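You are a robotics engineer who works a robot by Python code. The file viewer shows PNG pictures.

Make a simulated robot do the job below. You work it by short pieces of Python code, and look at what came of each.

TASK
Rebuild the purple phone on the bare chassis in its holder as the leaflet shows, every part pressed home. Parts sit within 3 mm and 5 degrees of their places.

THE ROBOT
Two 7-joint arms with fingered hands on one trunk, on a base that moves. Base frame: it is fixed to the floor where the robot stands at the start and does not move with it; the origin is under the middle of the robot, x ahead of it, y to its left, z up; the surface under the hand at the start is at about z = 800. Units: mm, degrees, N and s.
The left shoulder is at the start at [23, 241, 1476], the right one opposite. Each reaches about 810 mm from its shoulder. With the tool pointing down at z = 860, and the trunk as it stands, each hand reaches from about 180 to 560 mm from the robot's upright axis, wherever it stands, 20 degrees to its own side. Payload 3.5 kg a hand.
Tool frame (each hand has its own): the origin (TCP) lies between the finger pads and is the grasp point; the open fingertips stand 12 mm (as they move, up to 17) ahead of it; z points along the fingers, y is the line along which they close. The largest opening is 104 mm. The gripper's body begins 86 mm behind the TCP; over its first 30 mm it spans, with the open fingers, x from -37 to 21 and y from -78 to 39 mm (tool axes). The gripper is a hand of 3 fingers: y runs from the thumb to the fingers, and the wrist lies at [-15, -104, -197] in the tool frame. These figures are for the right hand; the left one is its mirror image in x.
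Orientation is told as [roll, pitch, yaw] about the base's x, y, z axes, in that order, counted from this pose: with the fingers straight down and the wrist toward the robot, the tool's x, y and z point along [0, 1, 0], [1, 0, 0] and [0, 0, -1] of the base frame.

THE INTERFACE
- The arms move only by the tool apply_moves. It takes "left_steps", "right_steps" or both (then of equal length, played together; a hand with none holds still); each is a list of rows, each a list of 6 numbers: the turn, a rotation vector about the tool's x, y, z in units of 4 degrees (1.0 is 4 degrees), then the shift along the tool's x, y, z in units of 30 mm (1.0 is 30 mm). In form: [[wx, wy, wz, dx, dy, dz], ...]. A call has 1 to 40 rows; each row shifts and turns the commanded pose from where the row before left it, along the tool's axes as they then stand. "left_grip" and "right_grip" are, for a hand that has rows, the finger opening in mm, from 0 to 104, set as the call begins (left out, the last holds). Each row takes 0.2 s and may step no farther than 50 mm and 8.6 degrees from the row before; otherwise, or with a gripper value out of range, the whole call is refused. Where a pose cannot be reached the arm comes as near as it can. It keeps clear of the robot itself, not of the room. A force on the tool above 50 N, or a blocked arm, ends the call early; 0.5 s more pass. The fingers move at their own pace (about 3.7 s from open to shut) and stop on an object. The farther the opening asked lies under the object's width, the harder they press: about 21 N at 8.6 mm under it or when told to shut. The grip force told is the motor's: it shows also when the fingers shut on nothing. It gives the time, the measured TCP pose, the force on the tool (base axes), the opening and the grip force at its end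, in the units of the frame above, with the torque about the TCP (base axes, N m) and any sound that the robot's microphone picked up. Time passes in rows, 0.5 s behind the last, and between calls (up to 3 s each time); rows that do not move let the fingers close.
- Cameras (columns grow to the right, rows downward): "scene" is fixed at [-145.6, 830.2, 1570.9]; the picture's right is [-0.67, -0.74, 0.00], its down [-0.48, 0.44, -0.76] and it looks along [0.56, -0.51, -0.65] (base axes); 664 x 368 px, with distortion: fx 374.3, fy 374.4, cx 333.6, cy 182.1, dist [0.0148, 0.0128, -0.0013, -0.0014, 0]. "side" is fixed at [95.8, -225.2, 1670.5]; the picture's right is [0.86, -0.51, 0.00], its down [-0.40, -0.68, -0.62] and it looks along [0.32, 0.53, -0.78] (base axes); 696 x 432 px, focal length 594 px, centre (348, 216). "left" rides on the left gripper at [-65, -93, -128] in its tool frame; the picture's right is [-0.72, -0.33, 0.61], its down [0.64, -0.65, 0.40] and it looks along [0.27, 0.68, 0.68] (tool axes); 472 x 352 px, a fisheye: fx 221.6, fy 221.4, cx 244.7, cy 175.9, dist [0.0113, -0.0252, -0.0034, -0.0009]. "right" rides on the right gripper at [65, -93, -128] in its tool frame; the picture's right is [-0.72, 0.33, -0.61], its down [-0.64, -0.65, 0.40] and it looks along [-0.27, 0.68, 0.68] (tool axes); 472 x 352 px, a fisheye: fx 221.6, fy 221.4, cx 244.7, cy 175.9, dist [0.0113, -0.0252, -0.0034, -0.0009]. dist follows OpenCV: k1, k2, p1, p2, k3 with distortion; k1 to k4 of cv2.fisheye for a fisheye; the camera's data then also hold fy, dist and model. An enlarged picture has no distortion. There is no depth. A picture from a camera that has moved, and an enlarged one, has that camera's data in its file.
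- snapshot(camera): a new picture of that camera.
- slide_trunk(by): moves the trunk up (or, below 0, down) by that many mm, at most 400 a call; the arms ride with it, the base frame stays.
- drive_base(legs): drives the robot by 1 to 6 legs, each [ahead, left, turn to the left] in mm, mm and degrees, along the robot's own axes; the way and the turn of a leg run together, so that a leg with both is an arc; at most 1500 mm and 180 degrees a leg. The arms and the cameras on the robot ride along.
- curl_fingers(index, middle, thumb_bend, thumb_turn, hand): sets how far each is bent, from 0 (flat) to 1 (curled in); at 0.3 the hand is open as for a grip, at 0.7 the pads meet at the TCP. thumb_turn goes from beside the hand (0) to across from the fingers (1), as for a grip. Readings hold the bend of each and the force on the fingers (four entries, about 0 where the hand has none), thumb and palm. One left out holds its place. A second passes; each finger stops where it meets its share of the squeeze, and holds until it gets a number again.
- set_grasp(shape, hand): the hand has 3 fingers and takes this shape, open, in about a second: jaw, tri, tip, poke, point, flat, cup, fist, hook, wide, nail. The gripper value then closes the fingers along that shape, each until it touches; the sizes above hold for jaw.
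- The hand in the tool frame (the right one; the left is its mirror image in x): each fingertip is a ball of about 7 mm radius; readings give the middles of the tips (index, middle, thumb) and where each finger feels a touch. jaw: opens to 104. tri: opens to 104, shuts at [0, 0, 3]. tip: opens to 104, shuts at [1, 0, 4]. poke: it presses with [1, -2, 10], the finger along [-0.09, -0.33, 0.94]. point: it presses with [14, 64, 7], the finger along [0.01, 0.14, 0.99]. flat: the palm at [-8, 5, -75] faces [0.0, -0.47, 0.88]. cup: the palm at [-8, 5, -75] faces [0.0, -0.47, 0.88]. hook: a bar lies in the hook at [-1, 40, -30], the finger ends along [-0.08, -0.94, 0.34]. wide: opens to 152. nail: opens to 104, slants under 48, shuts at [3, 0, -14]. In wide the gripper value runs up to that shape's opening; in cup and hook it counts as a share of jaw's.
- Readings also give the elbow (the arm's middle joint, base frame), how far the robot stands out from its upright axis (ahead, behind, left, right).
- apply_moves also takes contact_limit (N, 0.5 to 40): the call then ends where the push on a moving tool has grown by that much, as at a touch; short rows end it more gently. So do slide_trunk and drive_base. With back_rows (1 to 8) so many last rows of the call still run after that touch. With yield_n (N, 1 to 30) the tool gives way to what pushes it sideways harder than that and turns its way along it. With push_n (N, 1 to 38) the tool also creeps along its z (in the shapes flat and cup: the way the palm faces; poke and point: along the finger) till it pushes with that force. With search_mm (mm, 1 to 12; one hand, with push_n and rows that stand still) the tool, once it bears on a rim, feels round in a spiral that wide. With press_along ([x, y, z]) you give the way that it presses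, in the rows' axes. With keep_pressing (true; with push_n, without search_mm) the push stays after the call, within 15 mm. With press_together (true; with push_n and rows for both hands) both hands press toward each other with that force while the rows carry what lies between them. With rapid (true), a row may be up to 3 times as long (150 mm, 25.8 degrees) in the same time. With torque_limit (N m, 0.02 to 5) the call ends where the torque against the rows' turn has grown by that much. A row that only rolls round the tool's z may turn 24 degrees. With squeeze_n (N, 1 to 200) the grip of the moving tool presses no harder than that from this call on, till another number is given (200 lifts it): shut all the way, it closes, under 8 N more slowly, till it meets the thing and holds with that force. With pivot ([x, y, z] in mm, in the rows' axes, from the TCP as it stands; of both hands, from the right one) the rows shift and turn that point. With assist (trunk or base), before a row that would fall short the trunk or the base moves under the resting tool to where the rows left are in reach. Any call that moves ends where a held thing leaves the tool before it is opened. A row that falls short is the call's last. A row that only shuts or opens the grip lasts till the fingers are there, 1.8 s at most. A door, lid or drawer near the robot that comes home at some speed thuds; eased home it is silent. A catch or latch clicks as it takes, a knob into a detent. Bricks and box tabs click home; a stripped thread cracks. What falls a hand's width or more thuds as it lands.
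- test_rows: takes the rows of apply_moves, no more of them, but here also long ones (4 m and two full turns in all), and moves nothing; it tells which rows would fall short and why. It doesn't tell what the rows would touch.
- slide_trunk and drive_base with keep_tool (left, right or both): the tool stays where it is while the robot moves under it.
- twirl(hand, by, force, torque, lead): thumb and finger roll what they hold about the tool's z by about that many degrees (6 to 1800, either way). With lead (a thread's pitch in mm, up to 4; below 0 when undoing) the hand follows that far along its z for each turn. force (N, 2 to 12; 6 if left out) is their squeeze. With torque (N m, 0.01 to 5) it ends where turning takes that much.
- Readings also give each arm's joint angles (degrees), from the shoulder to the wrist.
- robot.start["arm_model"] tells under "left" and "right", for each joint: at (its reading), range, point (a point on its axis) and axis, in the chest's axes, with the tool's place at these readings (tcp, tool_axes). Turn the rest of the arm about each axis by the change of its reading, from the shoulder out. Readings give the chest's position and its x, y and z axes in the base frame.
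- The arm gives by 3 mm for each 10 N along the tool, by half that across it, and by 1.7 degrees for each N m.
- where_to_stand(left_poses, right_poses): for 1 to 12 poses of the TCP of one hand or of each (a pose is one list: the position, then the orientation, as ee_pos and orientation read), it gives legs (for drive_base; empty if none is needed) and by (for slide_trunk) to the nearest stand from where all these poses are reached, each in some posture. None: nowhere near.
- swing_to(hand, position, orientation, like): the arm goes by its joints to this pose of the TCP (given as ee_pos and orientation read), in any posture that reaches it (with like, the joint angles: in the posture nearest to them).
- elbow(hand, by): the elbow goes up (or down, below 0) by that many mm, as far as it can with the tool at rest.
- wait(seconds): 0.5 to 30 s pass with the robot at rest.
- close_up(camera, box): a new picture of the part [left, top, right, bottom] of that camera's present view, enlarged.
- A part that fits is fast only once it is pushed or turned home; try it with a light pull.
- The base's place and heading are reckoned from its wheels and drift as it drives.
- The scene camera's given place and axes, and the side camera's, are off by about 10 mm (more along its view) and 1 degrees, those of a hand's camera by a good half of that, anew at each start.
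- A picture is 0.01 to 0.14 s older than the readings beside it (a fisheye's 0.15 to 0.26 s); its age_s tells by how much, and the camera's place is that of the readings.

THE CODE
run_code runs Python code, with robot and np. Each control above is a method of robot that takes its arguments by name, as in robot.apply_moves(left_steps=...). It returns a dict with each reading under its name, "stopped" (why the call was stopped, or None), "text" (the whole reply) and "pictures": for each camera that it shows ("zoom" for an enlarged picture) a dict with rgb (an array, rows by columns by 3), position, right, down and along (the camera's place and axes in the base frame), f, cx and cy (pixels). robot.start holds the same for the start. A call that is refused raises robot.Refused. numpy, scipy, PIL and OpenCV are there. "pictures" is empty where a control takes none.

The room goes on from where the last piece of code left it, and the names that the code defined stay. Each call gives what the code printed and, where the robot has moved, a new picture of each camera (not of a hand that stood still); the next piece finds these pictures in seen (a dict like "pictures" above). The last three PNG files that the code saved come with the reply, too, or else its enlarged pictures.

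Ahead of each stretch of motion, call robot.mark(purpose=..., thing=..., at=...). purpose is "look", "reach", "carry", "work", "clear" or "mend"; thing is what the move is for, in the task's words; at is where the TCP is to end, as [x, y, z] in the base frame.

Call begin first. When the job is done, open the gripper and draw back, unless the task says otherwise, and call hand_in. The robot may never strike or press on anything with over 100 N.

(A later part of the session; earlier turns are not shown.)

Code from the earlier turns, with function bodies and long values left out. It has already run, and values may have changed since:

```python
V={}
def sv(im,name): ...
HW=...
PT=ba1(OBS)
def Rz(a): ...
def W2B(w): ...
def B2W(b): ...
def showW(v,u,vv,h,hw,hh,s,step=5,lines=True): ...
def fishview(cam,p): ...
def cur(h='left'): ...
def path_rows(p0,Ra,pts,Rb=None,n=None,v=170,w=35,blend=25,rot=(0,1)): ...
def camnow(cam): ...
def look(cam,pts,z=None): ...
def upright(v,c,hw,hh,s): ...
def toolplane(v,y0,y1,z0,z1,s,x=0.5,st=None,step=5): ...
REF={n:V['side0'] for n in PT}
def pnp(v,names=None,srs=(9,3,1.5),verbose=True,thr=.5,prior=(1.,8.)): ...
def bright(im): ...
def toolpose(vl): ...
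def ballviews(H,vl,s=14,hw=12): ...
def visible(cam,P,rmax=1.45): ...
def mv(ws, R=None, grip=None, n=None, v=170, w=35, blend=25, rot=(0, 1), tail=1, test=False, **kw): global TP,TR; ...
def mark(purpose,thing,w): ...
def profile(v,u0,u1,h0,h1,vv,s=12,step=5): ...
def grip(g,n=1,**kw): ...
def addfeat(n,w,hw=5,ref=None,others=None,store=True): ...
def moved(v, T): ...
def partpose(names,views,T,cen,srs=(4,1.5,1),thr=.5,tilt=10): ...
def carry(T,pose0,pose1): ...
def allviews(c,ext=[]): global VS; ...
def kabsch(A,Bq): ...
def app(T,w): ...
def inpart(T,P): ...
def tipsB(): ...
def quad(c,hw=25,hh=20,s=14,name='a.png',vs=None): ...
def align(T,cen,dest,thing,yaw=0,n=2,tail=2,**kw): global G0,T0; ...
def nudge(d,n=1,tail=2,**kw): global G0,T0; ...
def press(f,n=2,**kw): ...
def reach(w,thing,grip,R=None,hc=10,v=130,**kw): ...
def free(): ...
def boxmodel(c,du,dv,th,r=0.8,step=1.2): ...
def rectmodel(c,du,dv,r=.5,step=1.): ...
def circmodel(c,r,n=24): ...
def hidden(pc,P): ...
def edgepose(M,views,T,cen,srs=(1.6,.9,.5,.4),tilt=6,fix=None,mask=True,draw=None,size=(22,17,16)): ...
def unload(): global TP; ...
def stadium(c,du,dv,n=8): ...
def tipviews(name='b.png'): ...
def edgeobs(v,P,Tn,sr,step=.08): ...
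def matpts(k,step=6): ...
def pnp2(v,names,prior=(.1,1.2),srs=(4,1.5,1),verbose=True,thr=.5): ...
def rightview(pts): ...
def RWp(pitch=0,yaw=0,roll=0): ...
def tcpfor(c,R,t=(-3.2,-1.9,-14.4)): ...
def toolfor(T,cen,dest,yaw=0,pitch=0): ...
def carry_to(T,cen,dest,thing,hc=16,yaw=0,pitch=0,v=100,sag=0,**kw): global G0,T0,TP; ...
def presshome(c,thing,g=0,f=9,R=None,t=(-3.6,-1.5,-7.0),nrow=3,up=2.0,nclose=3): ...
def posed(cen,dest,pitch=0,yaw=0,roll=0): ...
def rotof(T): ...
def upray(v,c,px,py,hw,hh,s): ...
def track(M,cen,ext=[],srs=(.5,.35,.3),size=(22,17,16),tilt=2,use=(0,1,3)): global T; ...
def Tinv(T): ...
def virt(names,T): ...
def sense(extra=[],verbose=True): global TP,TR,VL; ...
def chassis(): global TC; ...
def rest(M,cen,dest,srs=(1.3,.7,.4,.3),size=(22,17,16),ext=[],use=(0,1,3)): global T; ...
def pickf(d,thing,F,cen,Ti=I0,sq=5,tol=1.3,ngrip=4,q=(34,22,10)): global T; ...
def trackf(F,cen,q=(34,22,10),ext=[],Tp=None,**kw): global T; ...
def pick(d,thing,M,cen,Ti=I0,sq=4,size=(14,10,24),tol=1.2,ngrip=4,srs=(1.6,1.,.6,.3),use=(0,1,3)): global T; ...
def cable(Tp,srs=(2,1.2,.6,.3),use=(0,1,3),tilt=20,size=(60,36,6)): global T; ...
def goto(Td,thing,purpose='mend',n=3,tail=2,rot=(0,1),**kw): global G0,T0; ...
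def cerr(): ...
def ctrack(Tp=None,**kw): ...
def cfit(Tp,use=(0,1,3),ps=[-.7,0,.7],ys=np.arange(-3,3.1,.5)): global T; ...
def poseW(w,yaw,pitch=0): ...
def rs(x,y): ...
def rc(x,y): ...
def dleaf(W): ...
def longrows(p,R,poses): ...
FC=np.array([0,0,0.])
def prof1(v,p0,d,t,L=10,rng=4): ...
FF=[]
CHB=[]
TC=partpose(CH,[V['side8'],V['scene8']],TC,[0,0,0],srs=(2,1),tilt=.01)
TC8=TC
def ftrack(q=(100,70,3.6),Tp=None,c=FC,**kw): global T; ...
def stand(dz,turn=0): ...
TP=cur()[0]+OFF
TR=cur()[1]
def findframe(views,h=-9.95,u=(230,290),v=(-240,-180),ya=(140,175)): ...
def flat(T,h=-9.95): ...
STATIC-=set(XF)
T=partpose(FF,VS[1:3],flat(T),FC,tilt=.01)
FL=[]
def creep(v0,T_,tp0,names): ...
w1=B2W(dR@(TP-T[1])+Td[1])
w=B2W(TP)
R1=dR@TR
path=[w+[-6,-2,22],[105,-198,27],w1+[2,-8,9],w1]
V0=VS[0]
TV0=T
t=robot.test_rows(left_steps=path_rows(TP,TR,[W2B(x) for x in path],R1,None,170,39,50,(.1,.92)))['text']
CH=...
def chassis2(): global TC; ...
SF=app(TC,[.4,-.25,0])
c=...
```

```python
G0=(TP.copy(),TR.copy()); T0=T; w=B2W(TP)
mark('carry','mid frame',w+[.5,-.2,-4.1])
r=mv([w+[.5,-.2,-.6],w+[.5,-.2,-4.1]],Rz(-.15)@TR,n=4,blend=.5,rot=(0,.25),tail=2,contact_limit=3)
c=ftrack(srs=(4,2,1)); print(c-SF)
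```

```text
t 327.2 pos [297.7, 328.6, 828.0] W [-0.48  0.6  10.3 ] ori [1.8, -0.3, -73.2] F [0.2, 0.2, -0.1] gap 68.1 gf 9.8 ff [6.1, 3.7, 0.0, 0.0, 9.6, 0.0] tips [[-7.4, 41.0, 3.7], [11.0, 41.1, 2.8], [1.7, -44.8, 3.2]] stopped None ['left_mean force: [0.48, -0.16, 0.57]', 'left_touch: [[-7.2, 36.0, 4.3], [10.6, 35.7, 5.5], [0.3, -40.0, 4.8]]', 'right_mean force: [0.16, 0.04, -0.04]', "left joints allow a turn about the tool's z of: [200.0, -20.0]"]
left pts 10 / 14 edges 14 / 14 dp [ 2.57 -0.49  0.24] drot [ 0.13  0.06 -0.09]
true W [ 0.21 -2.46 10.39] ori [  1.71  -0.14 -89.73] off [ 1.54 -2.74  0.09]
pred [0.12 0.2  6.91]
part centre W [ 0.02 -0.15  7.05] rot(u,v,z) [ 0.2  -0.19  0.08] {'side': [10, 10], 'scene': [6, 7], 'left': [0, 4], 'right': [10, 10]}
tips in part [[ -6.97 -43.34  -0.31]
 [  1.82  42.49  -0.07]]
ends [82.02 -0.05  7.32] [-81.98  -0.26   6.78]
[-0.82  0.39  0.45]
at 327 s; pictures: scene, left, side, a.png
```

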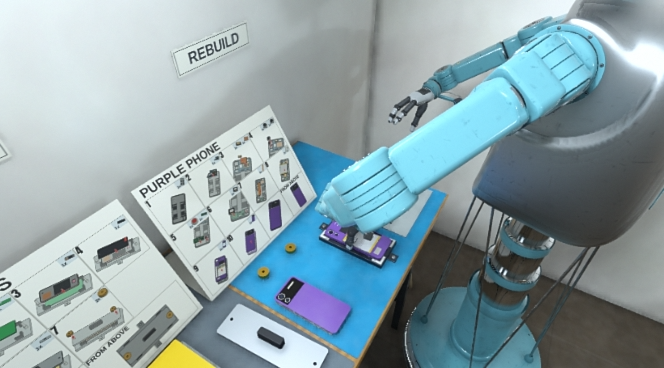

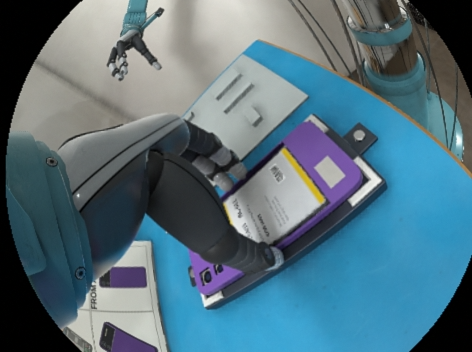

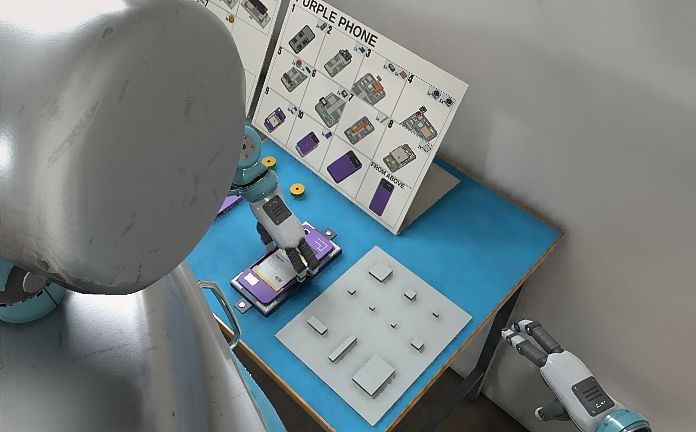

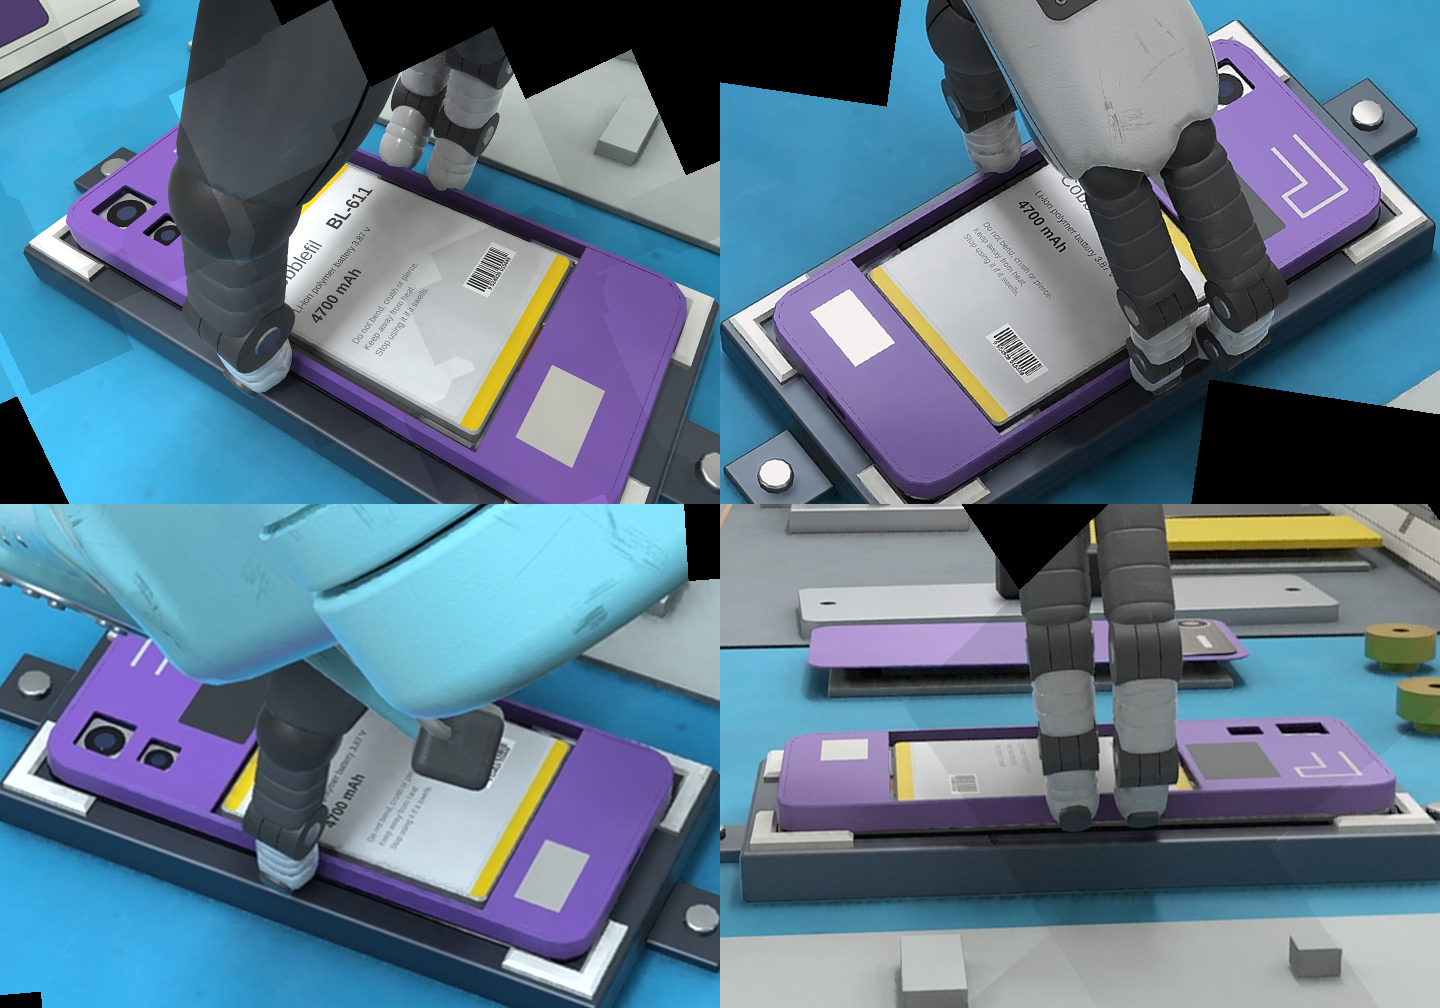

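```python
chassis2(); print(c-app(TC,[.4,-.32,0]))
mark('work','mid frame',B2W(TP)-[0,0,1.4])
G0=(TP.copy(),TR.copy()); T0=T
r=press(12,4)
c=ftrack(Tp=T,srs=(4,2,1)); chassis2(); print(c-app(TC,[.4,-.32,0]))
```

```text
part centre W [ 0.23 -0.02  0.33] rot(u,v,z) [ 0.02 -0.02 -0.05] {'side': [8, 8], 'scene': [1, 3], 'left': [9, 9], 'right': [0, 0]}
[-0.6   0.18  6.72]
t 328.4 pos [297.6, 328.2, 824.8] W [-0.69  0.24  7.1 ] ori [1.9, -0.6, -73.1] F [-2.8, 1.8, 13.3] gap 68.1 gf 9.5 ff [11.9, 4.1, 0.0, 0.0, 12.4, 0.0] tips [[-7.4, 41.0, 3.7], [11.0, 41.1, 2.8], [1.7, -44.8, 3.2]] stopped None ['left_mean force: [-1.26, 0.71, 7.66]', 'left_touch: [[-10.0, 39.6, 7.2], [11.2, 36.0, 4.5], [1.8, -40.4, 3.1]]', 'right_mean force: [0.12, 0.08, 0.03]', "left joints allow a turn about the tool's z of: [200.0, -20.0]", 'heard: snap']
left pts 12 / 14 edges 14 / 14 dp [2.28 0.93 1.69] drot [ 0.15  0.11 -0.17]
true W [ 0.62 -2.92  6.97] ori [  1.72  -0.45 -89.66] off [ 2.16 -2.66 -0.13]
pred [ 0.02 -0.15  7.05]
part centre W [ 0.5  -0.22  5.44] rot(u,v,z) [ 0.13  0.1  -0.02] {'side': [10, 10], 'scene': [7, 7], 'left': [0, 4], 'right': [13, 13]}
tips in part [[ -6.9  -43.78  -1.98]
 [  1.64  42.08  -2.06]]
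ends [82.5  -0.25  5.29] [-81.5   -0.19   5.59]
part centre W [ 0.21 -0.05  0.22] rot(u,v,z) [ 0.02 -0.01 -0.04] {'side': [7, 7], 'scene': [2, 2], 'left': [9, 9], 'right': [0, 0]}
[-0.11  0.14  5.22]
at 328 s; pictures: scene, left, side, a.png
```

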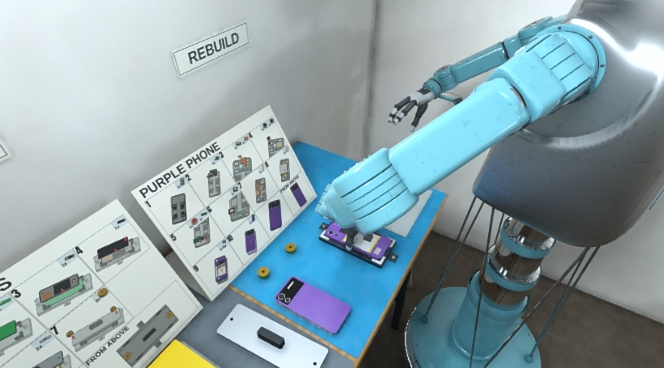

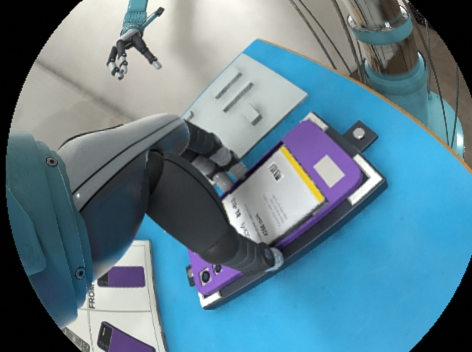

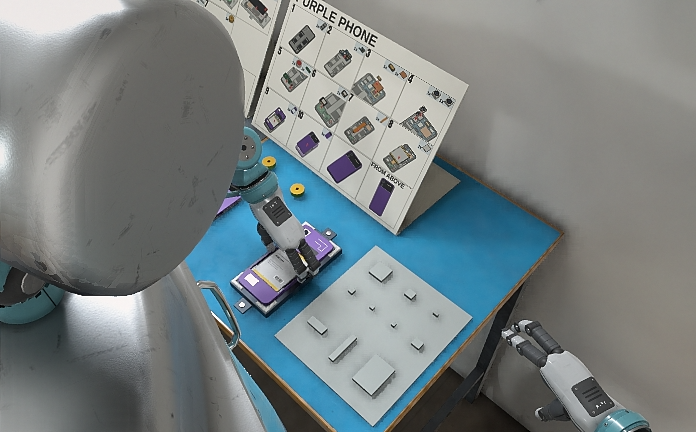

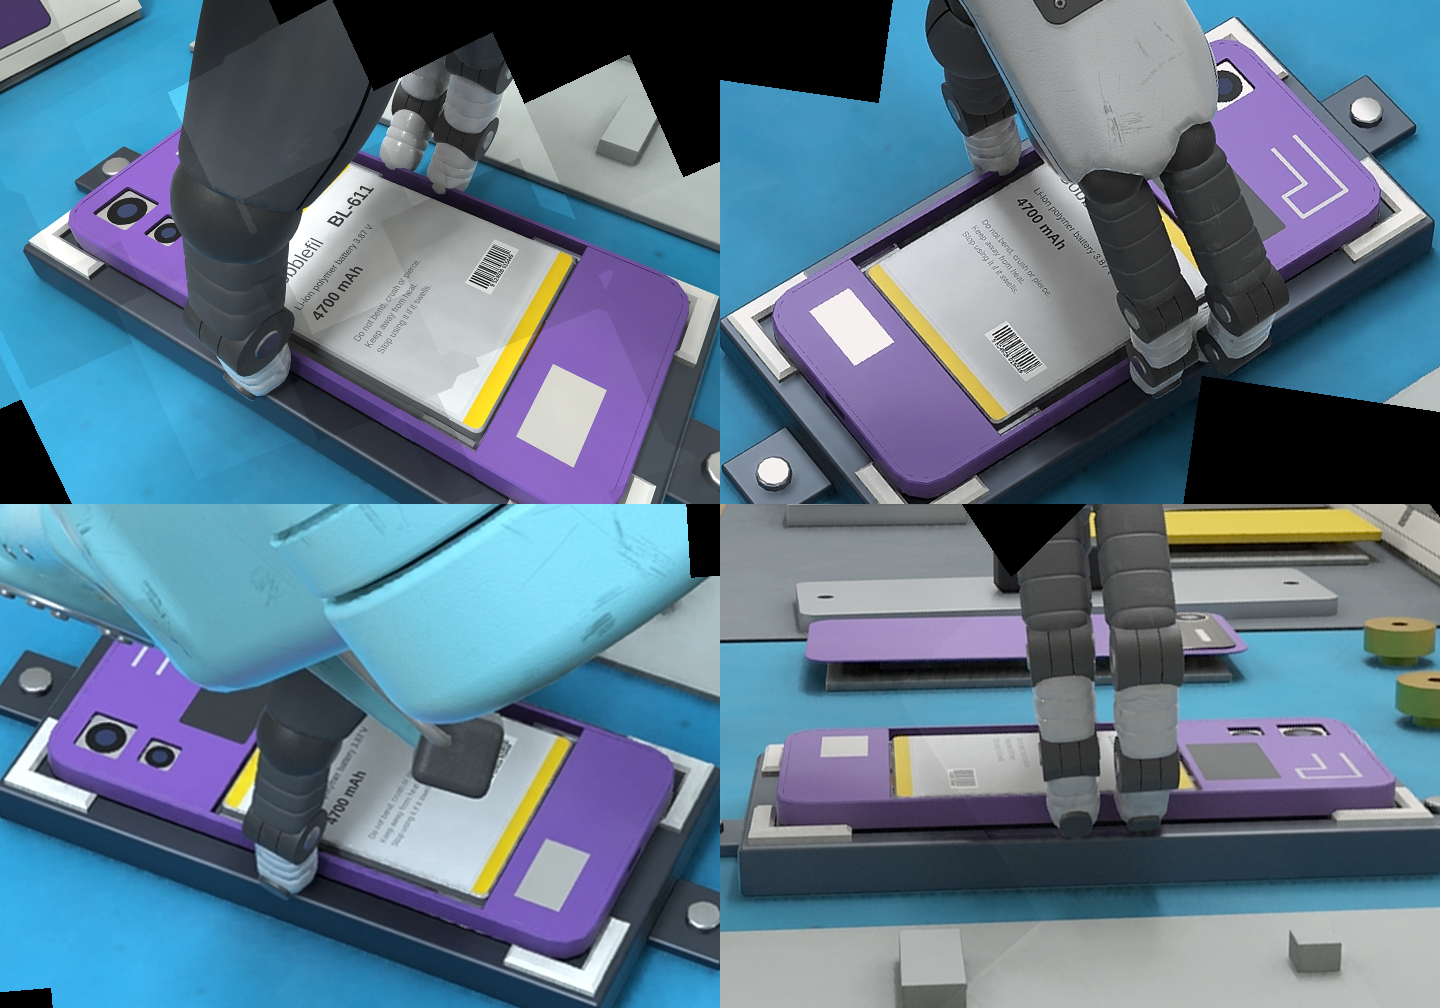

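```python
TFS=T
P=[W2B([u,217+dv,-5]) for u in (-60,0,60) for dv in (-25,25)]
V['sceneC']=look('scene',P); V['rightC']=look('right',P,z=16); V['rightC'].fix=VS[3].fix
sv(np.hstack([showW(V[k],0,217,-4.8,50,92,5.5,10) for k in ('sceneC','scene0','left0')]),'a.png')
sv(np.vstack([upright(V['sceneC'],W2B([0,217,-5]),100,55,7),bright(upright(V['rightC'],W2B([0,217,-5]),100,20,7)),upright(V['left0'],W2B([0,217,-5]),100,45,7)]),'b.png')
```

```text
at 328 s; pictures: a.png, b.png
```

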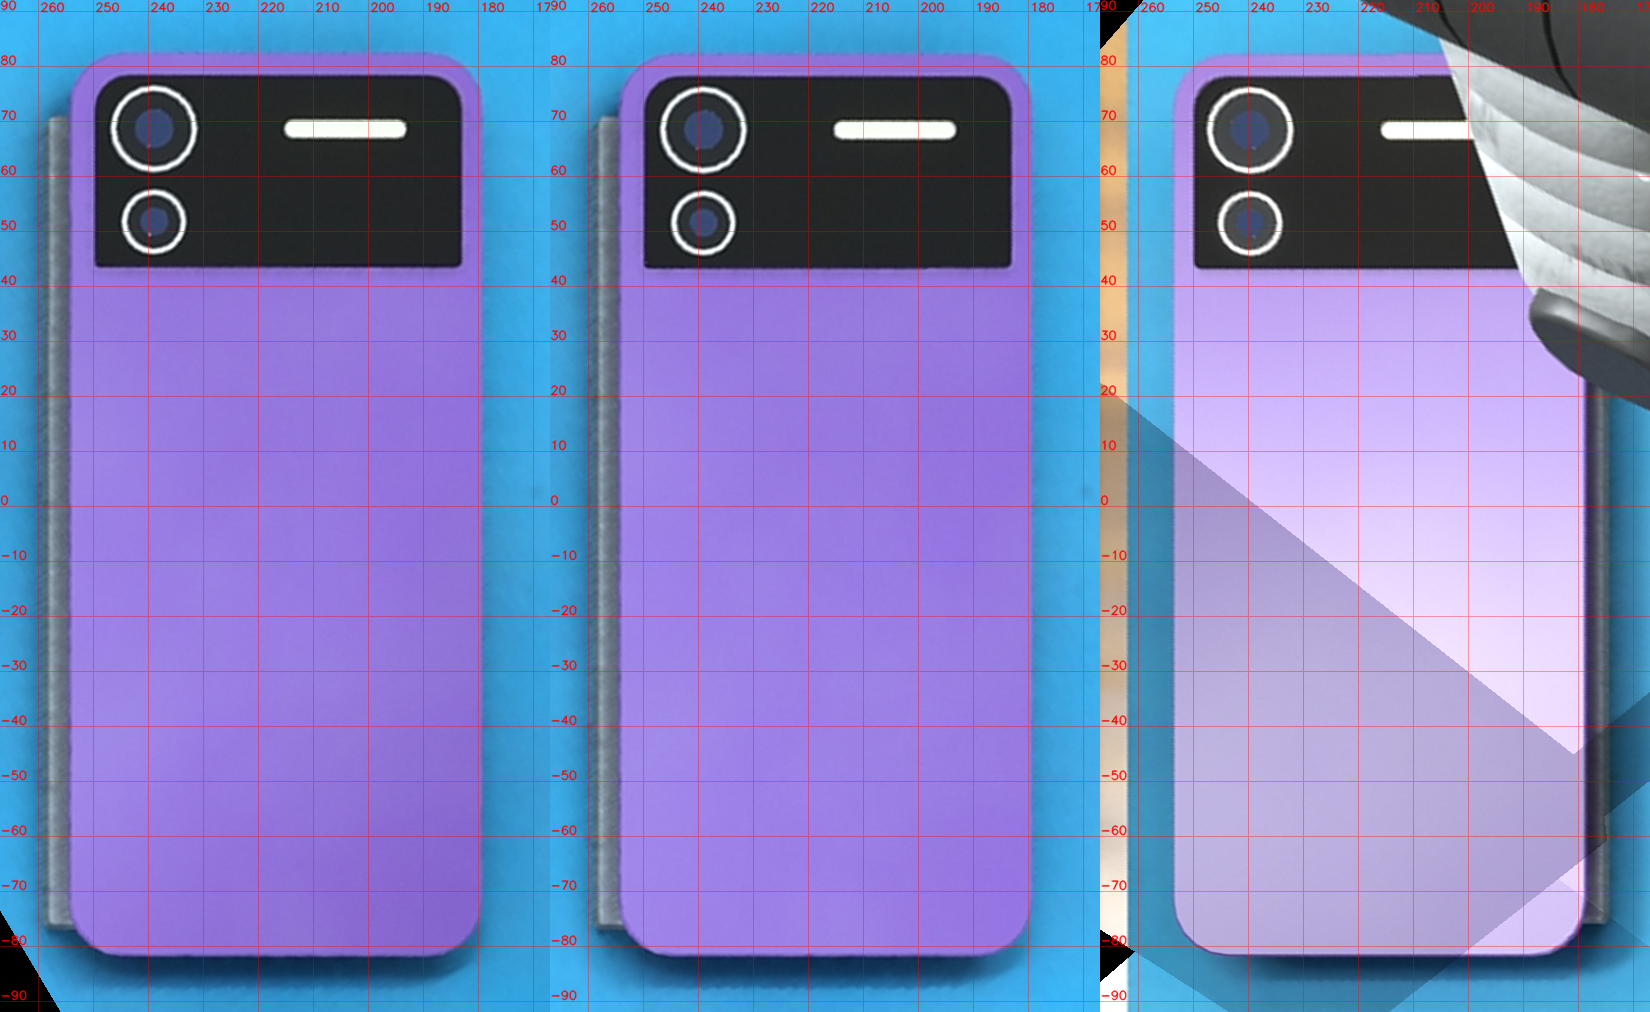

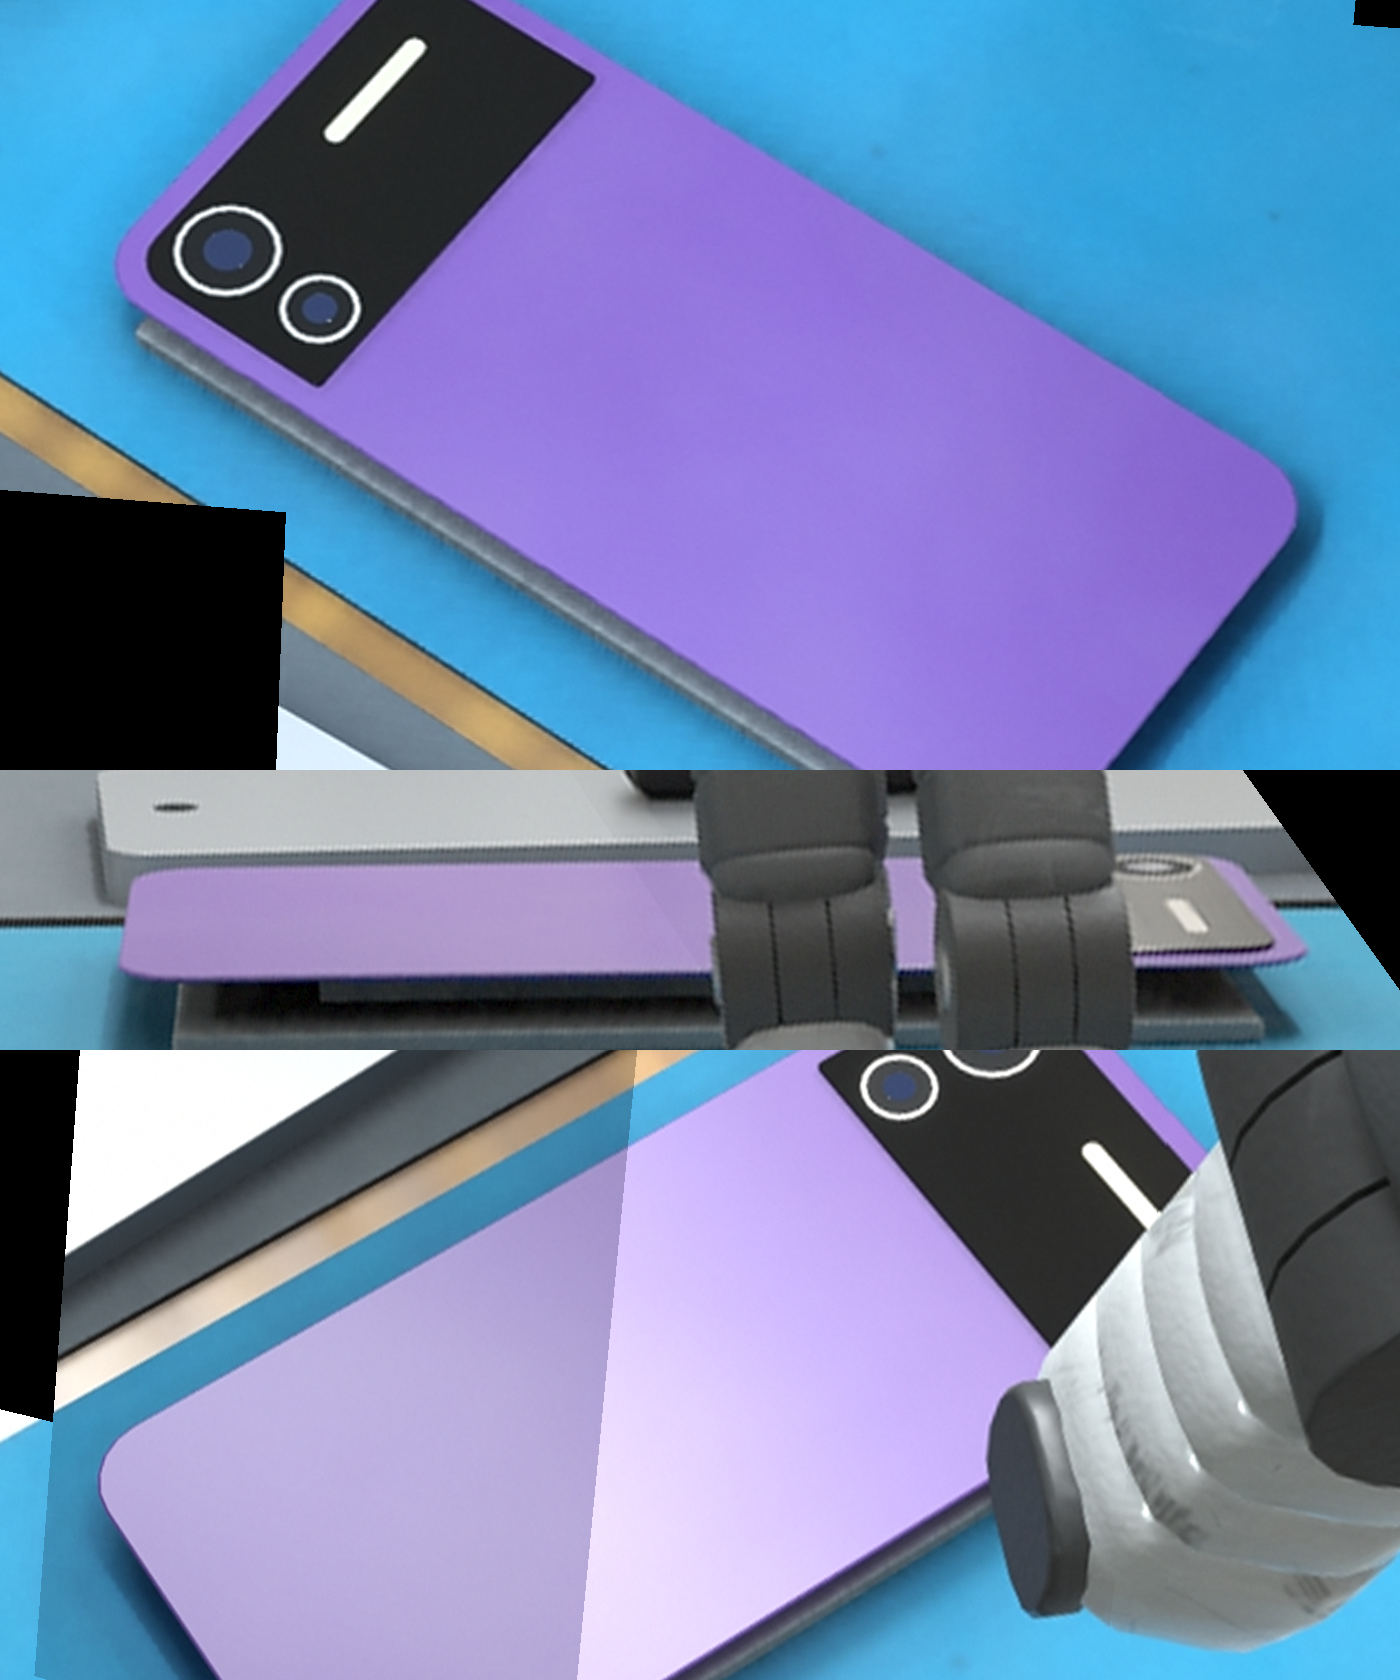

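```python
for k in ('sceneC','left0','rightC'):
    v=V[k]; print(k,B2W(v.pose()[0]))
    for u in (-55,-15,60): print('  u',u,'left',prof1(v,[u,254,-4.9],[0,1,0],[1,0,0],8,3),'right',prof1(v,[u,179.5,-4.9],[0,1,0],[1,0,0],8,6 if k=='rightC' else 3))
    print('  top',prof1(v,[82,228,-4.9],[1,0,0],[0,1,0],10,3),'bot',prof1(v,[-81.5,217,-4.9],[1,0,0],[0,1,0],15,3))
for n,w,hw in [('k0',(68.5,239.5,-4.1),8),('k1',(51.5,239.5,-4.1),7),('k2',(68.5,213,-4.1),5)]:
    print(n,addfeat(n,w,hw,V['sceneC'],[V['left0'],V['side0']]))
```

```text
sceneC [-273.25  590.64  747.24]
  u -55 left [(254.04, 6.1), (256.32, 1.6)] right [(179.34, 4.1)]
  u -15 left [(254.04, 6.2), (256.36, 1.6)] right [(179.38, 3.9)]
  u 60 left [(254.12, 5.2), (256.24, 1.5), (256.8, 1.8)] right [(179.26, 3.1), (182.22, 1.4)]
  top [(79.16, 1.4), (82.48, 3.3)] bot [(-81.82, 11.2)]
left0 [-140.03   10.49  436.06]
  u -55 left [(253.52, 10.6)] right [(178.98, 13.2)]
  u -15 left [(253.56, 8.2)] right [(179.06, 15.9)]
  u 60 left [(253.6, 4.5)] right [(176.66, 0.2), (176.98, 0.2), (177.66, 0.4), (178.14, 0.1), (178.62, 0.3), (179.34, 0.3), (179.74, 0.3), (180.02, 0.3), (181.06, 0.2), (182.06, 0.5)]
  top [(82.12, 4.1)] bot [(-81.9, 9.3), (-81.5, 17.0)]
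rightC [ -53.27 -534.28  151.44]
  u -55 left [(252.4, 1.3), (252.84, 1.3)] right [(175.86, 1.7), (176.1, 1.7)]
  u -15 left [(252.16, 1.4), (252.48, 1.4)] right [(175.7, 2.1)]
  u 60 left [(251.4, 0.1), (251.96, 0.2), (252.64, 0.2), (252.92, 0.2), (253.4, 0.2), (253.8, 0.1), (254.56, 0.1), (255.92, 0.1), (256.4, 0.1), (256.6, 0.1)] right [(174.7, 1.5), (175.14, 1.5), (175.38, 1.5), (180.82, 1.4), (181.42, 1.6), (185.1, 1.6)]
  top [(79.16, 0.8), (81.96, 2.8)] bot [(-81.58, 5.4)]
k0 (array([ 68.48, 239.52,  -4.06]), 3)
k1 (array([ 51.49, 239.51,  -4.07]), 3)
k2 (array([ 68.49, 213.01,  -4.08]), 3)
at 328 s; pictures: none, as the robot has not moved
```

```python
TK0=posed(FC,[.3,216.44,-5.0])
vK=moved(V['sceneC'],TK0); KF=[]
for i,(u,vv,hw) in enumerate([(68.2,23,8.3),(51.2,23,6.5),(68.2,-2,4),(68.2,-22,4),(44.5,-32,3.3),(44.5,32,3.3),(75.5,-30,3.3)]):
    n='K%d'%i; PT[n]=W2B([u,vv,.93]); HW[n]=hw; REF[n]=vK; KF.append(n)
MK=boxmodel([0,0,0],163.9,74.3,.8,r=12,step=3)+circmodel([68.2,23.05,.93],3.6,16)
# seated frame's marks become landmarks of the phone
TFC=(TC[0].T@TFS[0],TC[0].T@(TFS[1]-TC[1])); CHF=[]
for n in FF:
    k='C'+n; PT[k]=TFC[0]@PT[n]+TFC[1]; REF[k]=moved(REF[n],Tinv(TFC)); HW[k]=HW[n]; CHF.append(k)
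CH=CHB+CHF
unload(); w=B2W(TP); mark('clear','mid frame',w+[0,0,25])
r=mv([w+[0,0,5.5]],n=3,tail=0,grip=83)
RK=RWp(-.6,-90,0); gc=app(TK0,[4,0,0]); g=tcpfor(gc+[0,0,13],RK,(0,-.5,3.6)); print(g)
if r['left_finger_gap']>78:
    w=B2W(TP); mark('reach','back cover',g)
    path=[w+[0,0,20],[g[0],g[1],28],g]
    t=robot.test_rows(left_steps=path_rows(TP,TR,[W2B(x) for x in path+[g-[0,0,15]]],RK,None,170,35,16,(.1,.9)))['text']; print(t)
    if t.startswith('every'):
        r=mv(path,RK,v=170,blend=16,rot=(.1,.9),tail=2)
        allviews(gc,[app(TK0,x) for x in ([-70,25,0],[-70,-25,0],[62,20,0],[62,-20,0])]); T=partpose(KF,VS,TK0,FC); print(inpart(TK0,tipsB())); quad(gc,100,70,3.6)
```

```text
t 329.5 pos [297.8, 328.2, 826.7] W [-0.5   0.19  9.  ] ori [1.9, -0.2, -73.2] F [-0.7, -0.2, 0.1] gap 80.9 gf 0.1 ff [0.0, 0.0, 0.0, 0.0, 0.0, 0.0] tips [[-5.8, 48.8, 4.2], [10.9, 47.2, 2.2], [1.0, -51.2, 1.6]] stopped None ["left joints allow a turn about the tool's z of: [200.0, -20.0]"]
[  4.3  215.98  11.61]
every row is in reach
left fingertips at the last pose, as now bent (base frame): [[247.0, 491.0, 812.0], [263.0, 496.0, 813.0], [225.0, 589.0, 812.0]]
t 332.2 pos [237.1, 540.5, 830.1] W [  2.07 220.98  12.4 ] ori [0.2, -0.6, -73.6] F [0.1, -0.1, -0.6] gap 84.8 gf 0.0 ff [0.1, 0.0, 0.0, 0.0, 0.1, 0.0] tips [[-5.8, 48.8, 4.2], [11.1, 49.1, 2.9], [-0.5, -49.8, 2.9]] stopped None ['left_mean force: [-0.07, -0.03, -0.04]', 'right_mean force: [-0.2, -0.08, 0.22]', "left joints allow a turn about the tool's z of: [80.0, -100.0]"]
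left pts 14 / 15 edges 24 / 24 dp [ 1.48 -1.03 -0.38] drot [ 0.06 -0.23 -0.03]
true W [  3.64 216.66  12.78] ori [  0.28  -0.58 -90.07] off [ 2.74 -3.69  0.38]
part centre W [  0.26 216.47  -5.71] rot(u,v,z) [ 0.   -0.48 -0.01] {'side': [2, 4], 'scene': [3, 3], 'left': [3, 3], 'right': [4, 4]}
[[ -2.5  -48.62  14.05]
 [ 14.4  -48.92  15.43]
 [  2.91  49.98  14.37]]
at 332 s; pictures: scene, left, side, a.png
```

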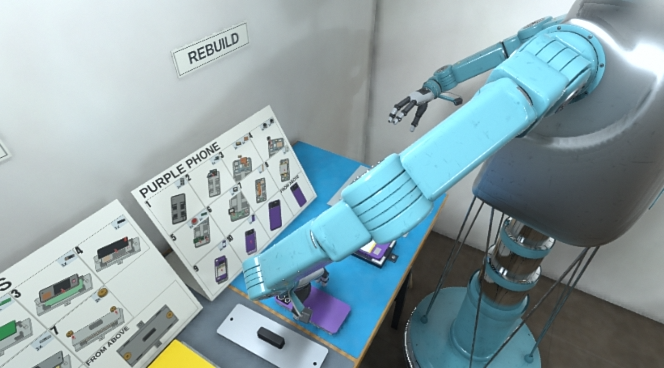

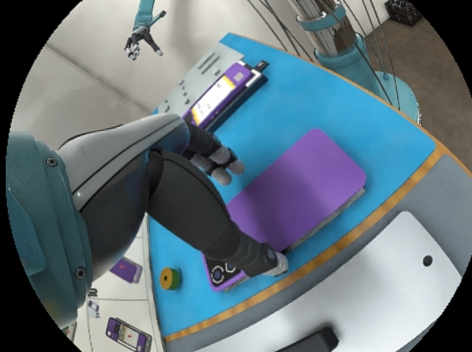

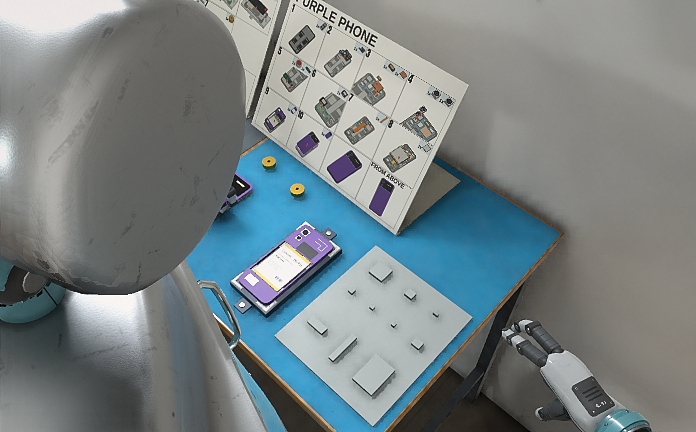

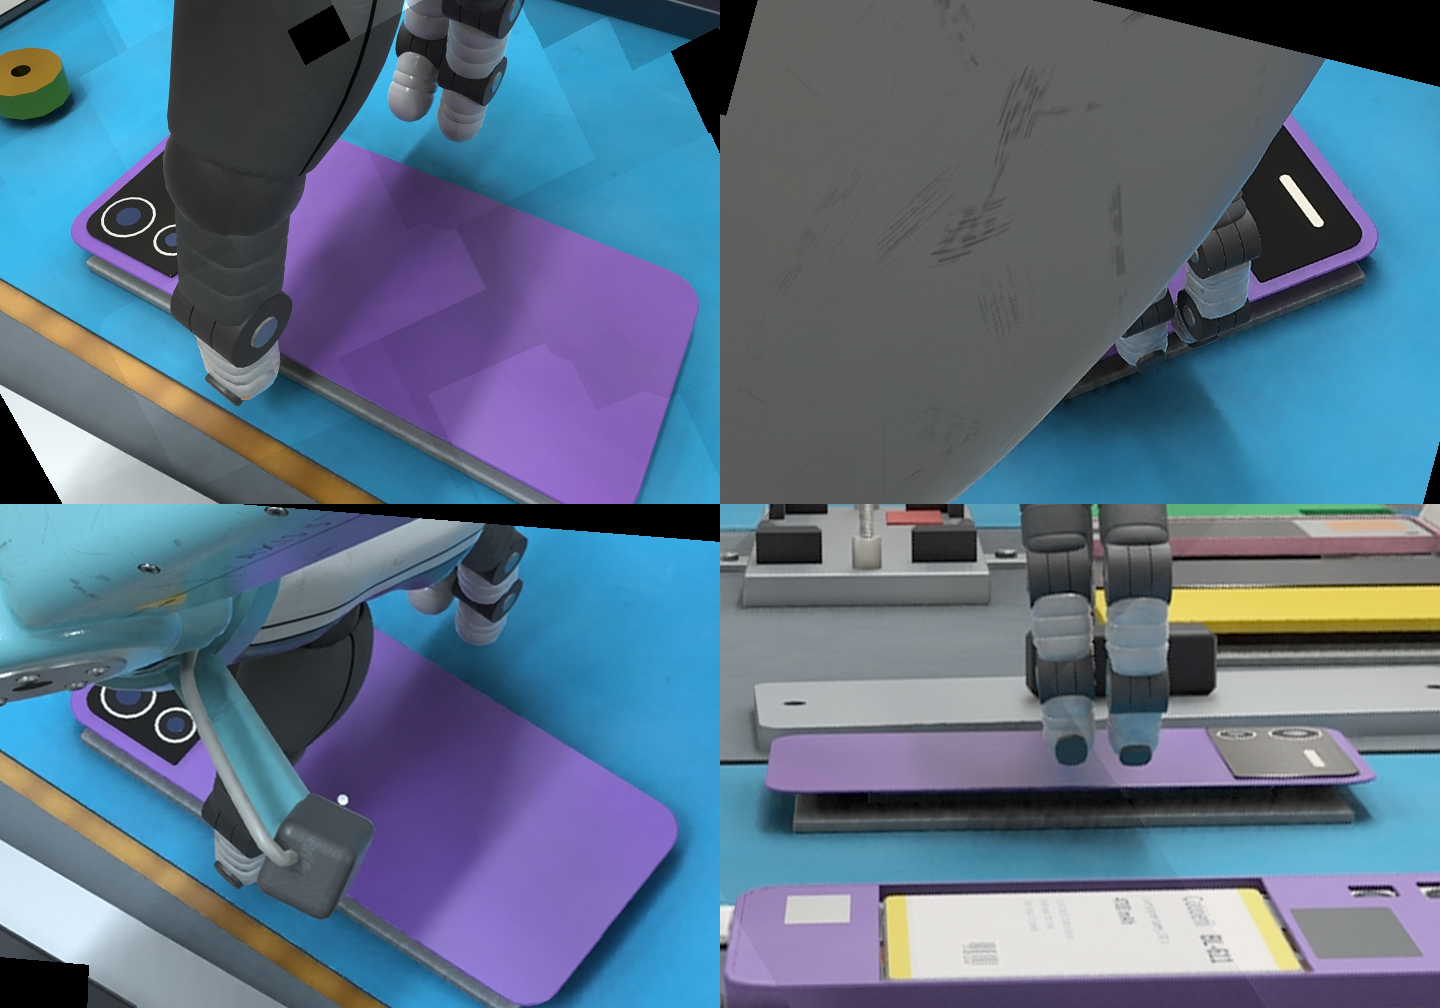

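```python
P=[W2B([u,v,3]) for u in (-70,-10,62) for v in (-25,25)]
V['side9']=look('side',P); V['right9']=rightview(P); V['scene9']=look('scene',P)
TFS=partpose(FF,[V['side9'],V['right9'],V['scene9']],TFS,FC,srs=(2,1))
RK=RWp(-.6,-90,-.6); w=B2W(TP); g=np.array([4.3,216.1,-2.5])
mark('reach','back cover',g)
r=mv([w+(g-w)*[1,1,.3],g],RK,n=5,blend=4,rot=(0,.5),tail=2,grip=79)
allviews(gc,[app(TK0,x) for x in ([-70,25,0],[-70,-25,0],[62,20,0],[62,-20,0])]); print(inpart(TK0,tipsB()))
T=edgepose(MK,[VS[0]],TK0,FC,srs=(1.5,.8,.5),tilt=.05,draw='a.png',size=(100,70,3.6)); print(inpart(T,tipsB()))
```

```text
part centre W [ 0.61 -0.04  5.43] rot(u,v,z) [ 0.07  0.06 -0.02] {'side': [13, 13], 'scene': [4, 4], 'left': [0, 0], 'right': [13, 13]}
t 333.7 pos [240.8, 538.1, 814.7] W [  4.93 217.62  -3.  ] ori [-0.7, -0.6, -73.6] F [0.6, 0.8, -0.5] gap 80.7 gf 0.1 ff [0.0, 0.0, 0.0, 0.1, 0.0, 0.1] tips [[-5.9, 46.5, 4.1], [10.9, 46.8, 3.8], [-0.6, -48.8, 2.9]] stopped None ['left_mean force: [0.05, 0.07, 0.44]', 'right_mean force: [-0.05, -0.07, -0.17]', "left joints allow a turn about the tool's z of: [80.0, -100.0]"]
left pts 6 / 6 edges 29 / 29 dp [ 3.15 -0.35 -0.07] drot [ 0.13 -0.07  0.12]
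true W [  6.12 214.59  -3.59] ori [ -0.9   -0.52 -90.  ] off [ 2.01 -2.56 -0.59]
[[ -0.14 -48.39  -2.17]
 [ 16.66 -48.69  -2.13]
 [  5.17  46.92  -1.92]]
part centre W [  0.33 216.67  -5.  ] rot(u,v,z) [-0.31  0.03 -0.06] {'left': (99, 135)}
[[ -0.11 -48.61  -2.43]
 [ 16.69 -48.89  -2.38]
 [  5.1   46.7   -1.66]]
at 334 s; pictures: scene, left, side, a.png
```

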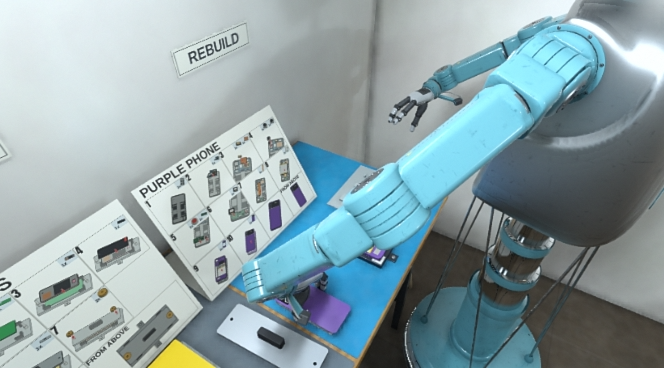

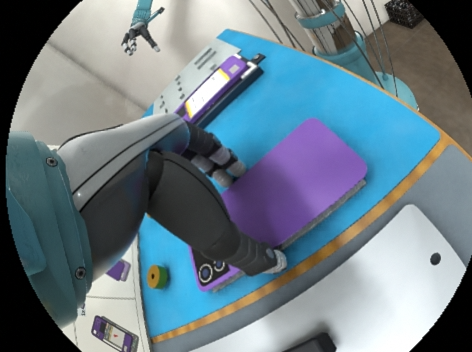

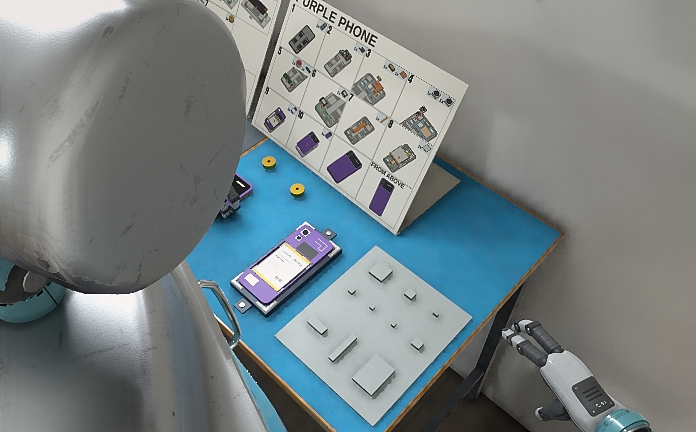

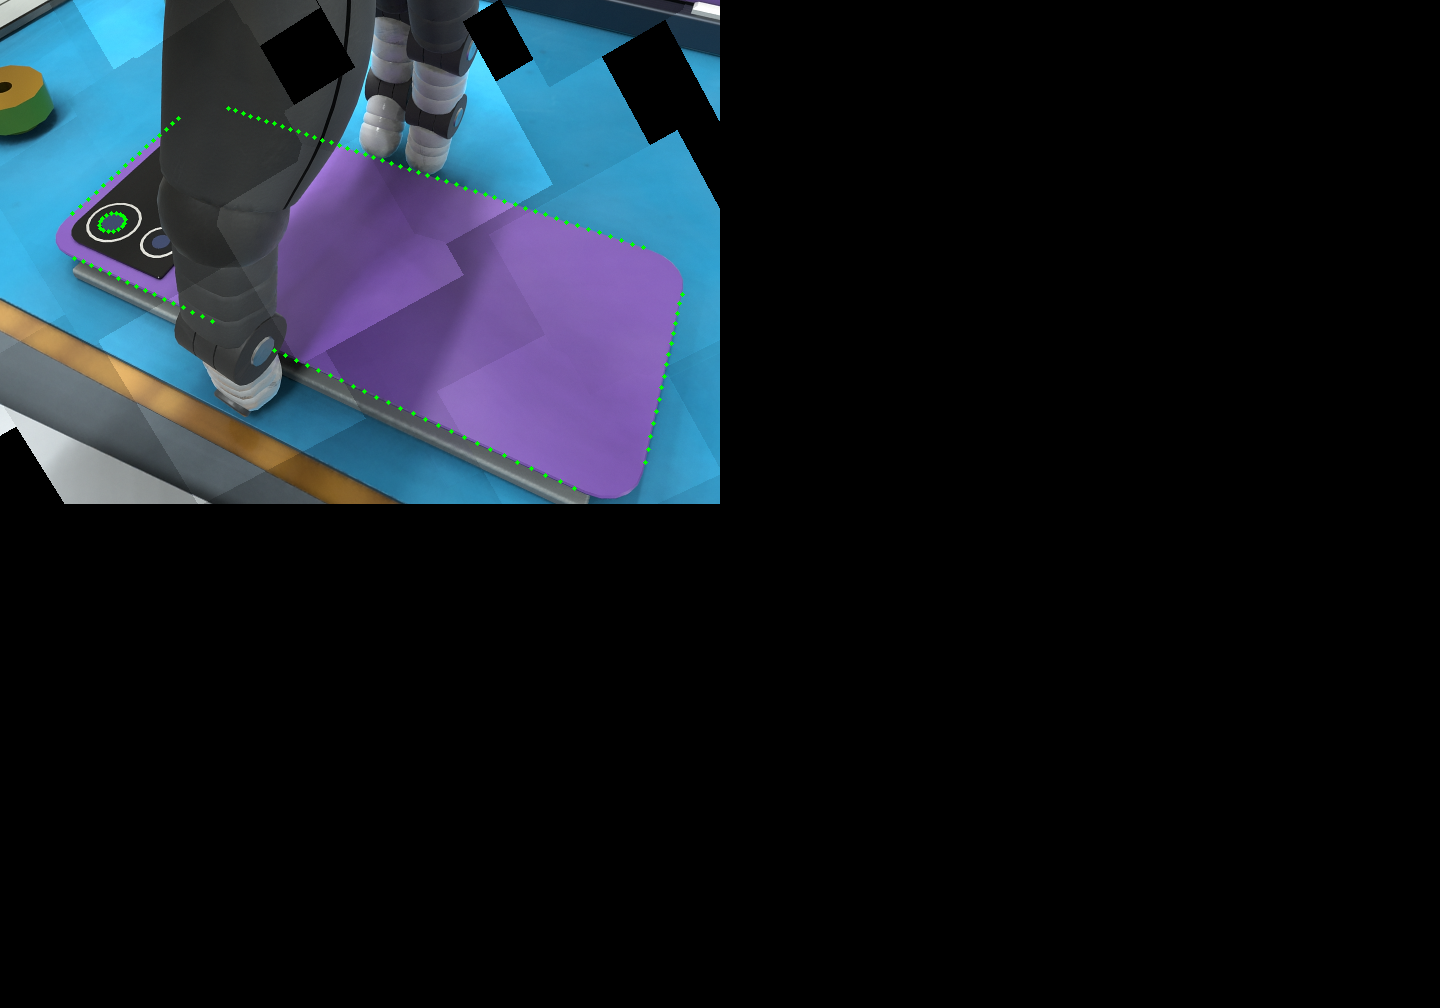

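```python
w=B2W(TP); g=w+[-.4,.9,.8]; mark('reach','back cover',g)
r=mv([g],n=1,tail=2)
def kview(T1): return allviews(app(T1,[4,0,0]),[app(T1,x) for x in ([-70,25,0],[-70,-25,0],[62,20,0],[62,-20,0],[-25,30,0],[-25,-30,0])])
kview(TK0); tp=inpart(TK0,tipsB()); print(tp)
if -1.9<tp[:,2].mean()<-.5 and abs(tp[:2,1].mean()+tp[2,1])<3.5:
    for n in ['lens','lens2','fl']: STATIC.discard(n)
    r=grip(0,5,squeeze_n=7)
    kview(TK0); T=partpose(KF,VS,TK0,FC,tilt=.02)
    T=edgepose(MK,[VS[0],VS[2],VS[3]],T,FC,srs=(2,1,.6,.4),tilt=2,draw='a.png',size=(100,70,3.6)); print(inpart(T,tipsB()))
```

```text
t 334.4 pos [240.1, 540.5, 815.7] W [  4.95 220.12  -2.  ] ori [-0.7, -0.6, -73.6] F [-0.1, -0.5, 0.4] gap 80.7 gf 0.0 ff [0.0, 0.0, 0.0, 0.0, 0.1, 0.0] tips [[-5.9, 46.5, 4.1], [10.9, 46.8, 3.8], [-0.6, -48.8, 2.9]] stopped None ['left_mean force: [-0.14, -0.07, -0.36]', 'right_mean force: [-0.23, -0.03, -0.4]', "left joints allow a turn about the tool's z of: [80.0, -100.0]"]
left pts 6 / 6 edges 30 / 30 dp [2.08 0.72 0.17] drot [ 0.14 -0.15  0.01]
true W [  5.74 215.58  -2.26] ori [ -0.81  -0.47 -90.  ] off [ 2.06 -4.12 -0.25]
[[ -0.51 -47.39  -0.89]
 [ 16.29 -47.69  -0.83]
 [  4.8   47.91  -0.55]]
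t 336.2 pos [240.0, 540.4, 815.6] W [  4.82 220.05  -2.1 ] ori [-0.7, -0.6, -73.6] F [0.7, 0.2, 0.6] gap 70.5 gf 6.8 ff [4.0, 2.7, 0.0, 0.0, 6.8, 0.0] tips [[-6.2, 42.4, 4.0], [11.3, 43.2, 4.4], [0.3, -44.2, 3.2]] stopped None ['left_mean force: [-0.14, 0.11, 0.09]', 'left_touch: [[-6.1, 36.9, 4.0], [11.2, 36.5, 4.8], [0.0, -39.1, 2.7]]', 'right_mean force: [0.02, -0.1, -0.1]', "left joints allow a turn about the tool's z of: [80.0, -100.0]"]
left pts 4 / 4 edges 31 / 31 dp [2.4  0.75 0.09] drot [ 0.12 -0.11 -0.01]
true W [  5.79 215.39  -2.46] ori [ -0.86  -0.48 -90.02] off [ 2.26 -4.19 -0.36]
part centre W [  0.32 216.83  -5.07] rot(u,v,z) [ 0.01  0.   -0.01] {'side': [2, 3], 'scene': [2, 2], 'left': [2, 3], 'right': [3, 3]}
part centre W [  0.41 217.14  -4.64] rot(u,v,z) [-0.01  0.37 -0.13] {'left': (93, 132), 'scene': (82, 133), 'right': (94, 128)}
[[ -0.78 -44.18  -1.39]
 [ 16.71 -44.95  -1.93]
 [  5.56  42.44  -1.36]]
at 336 s; pictures: scene, left, side, a.png
```

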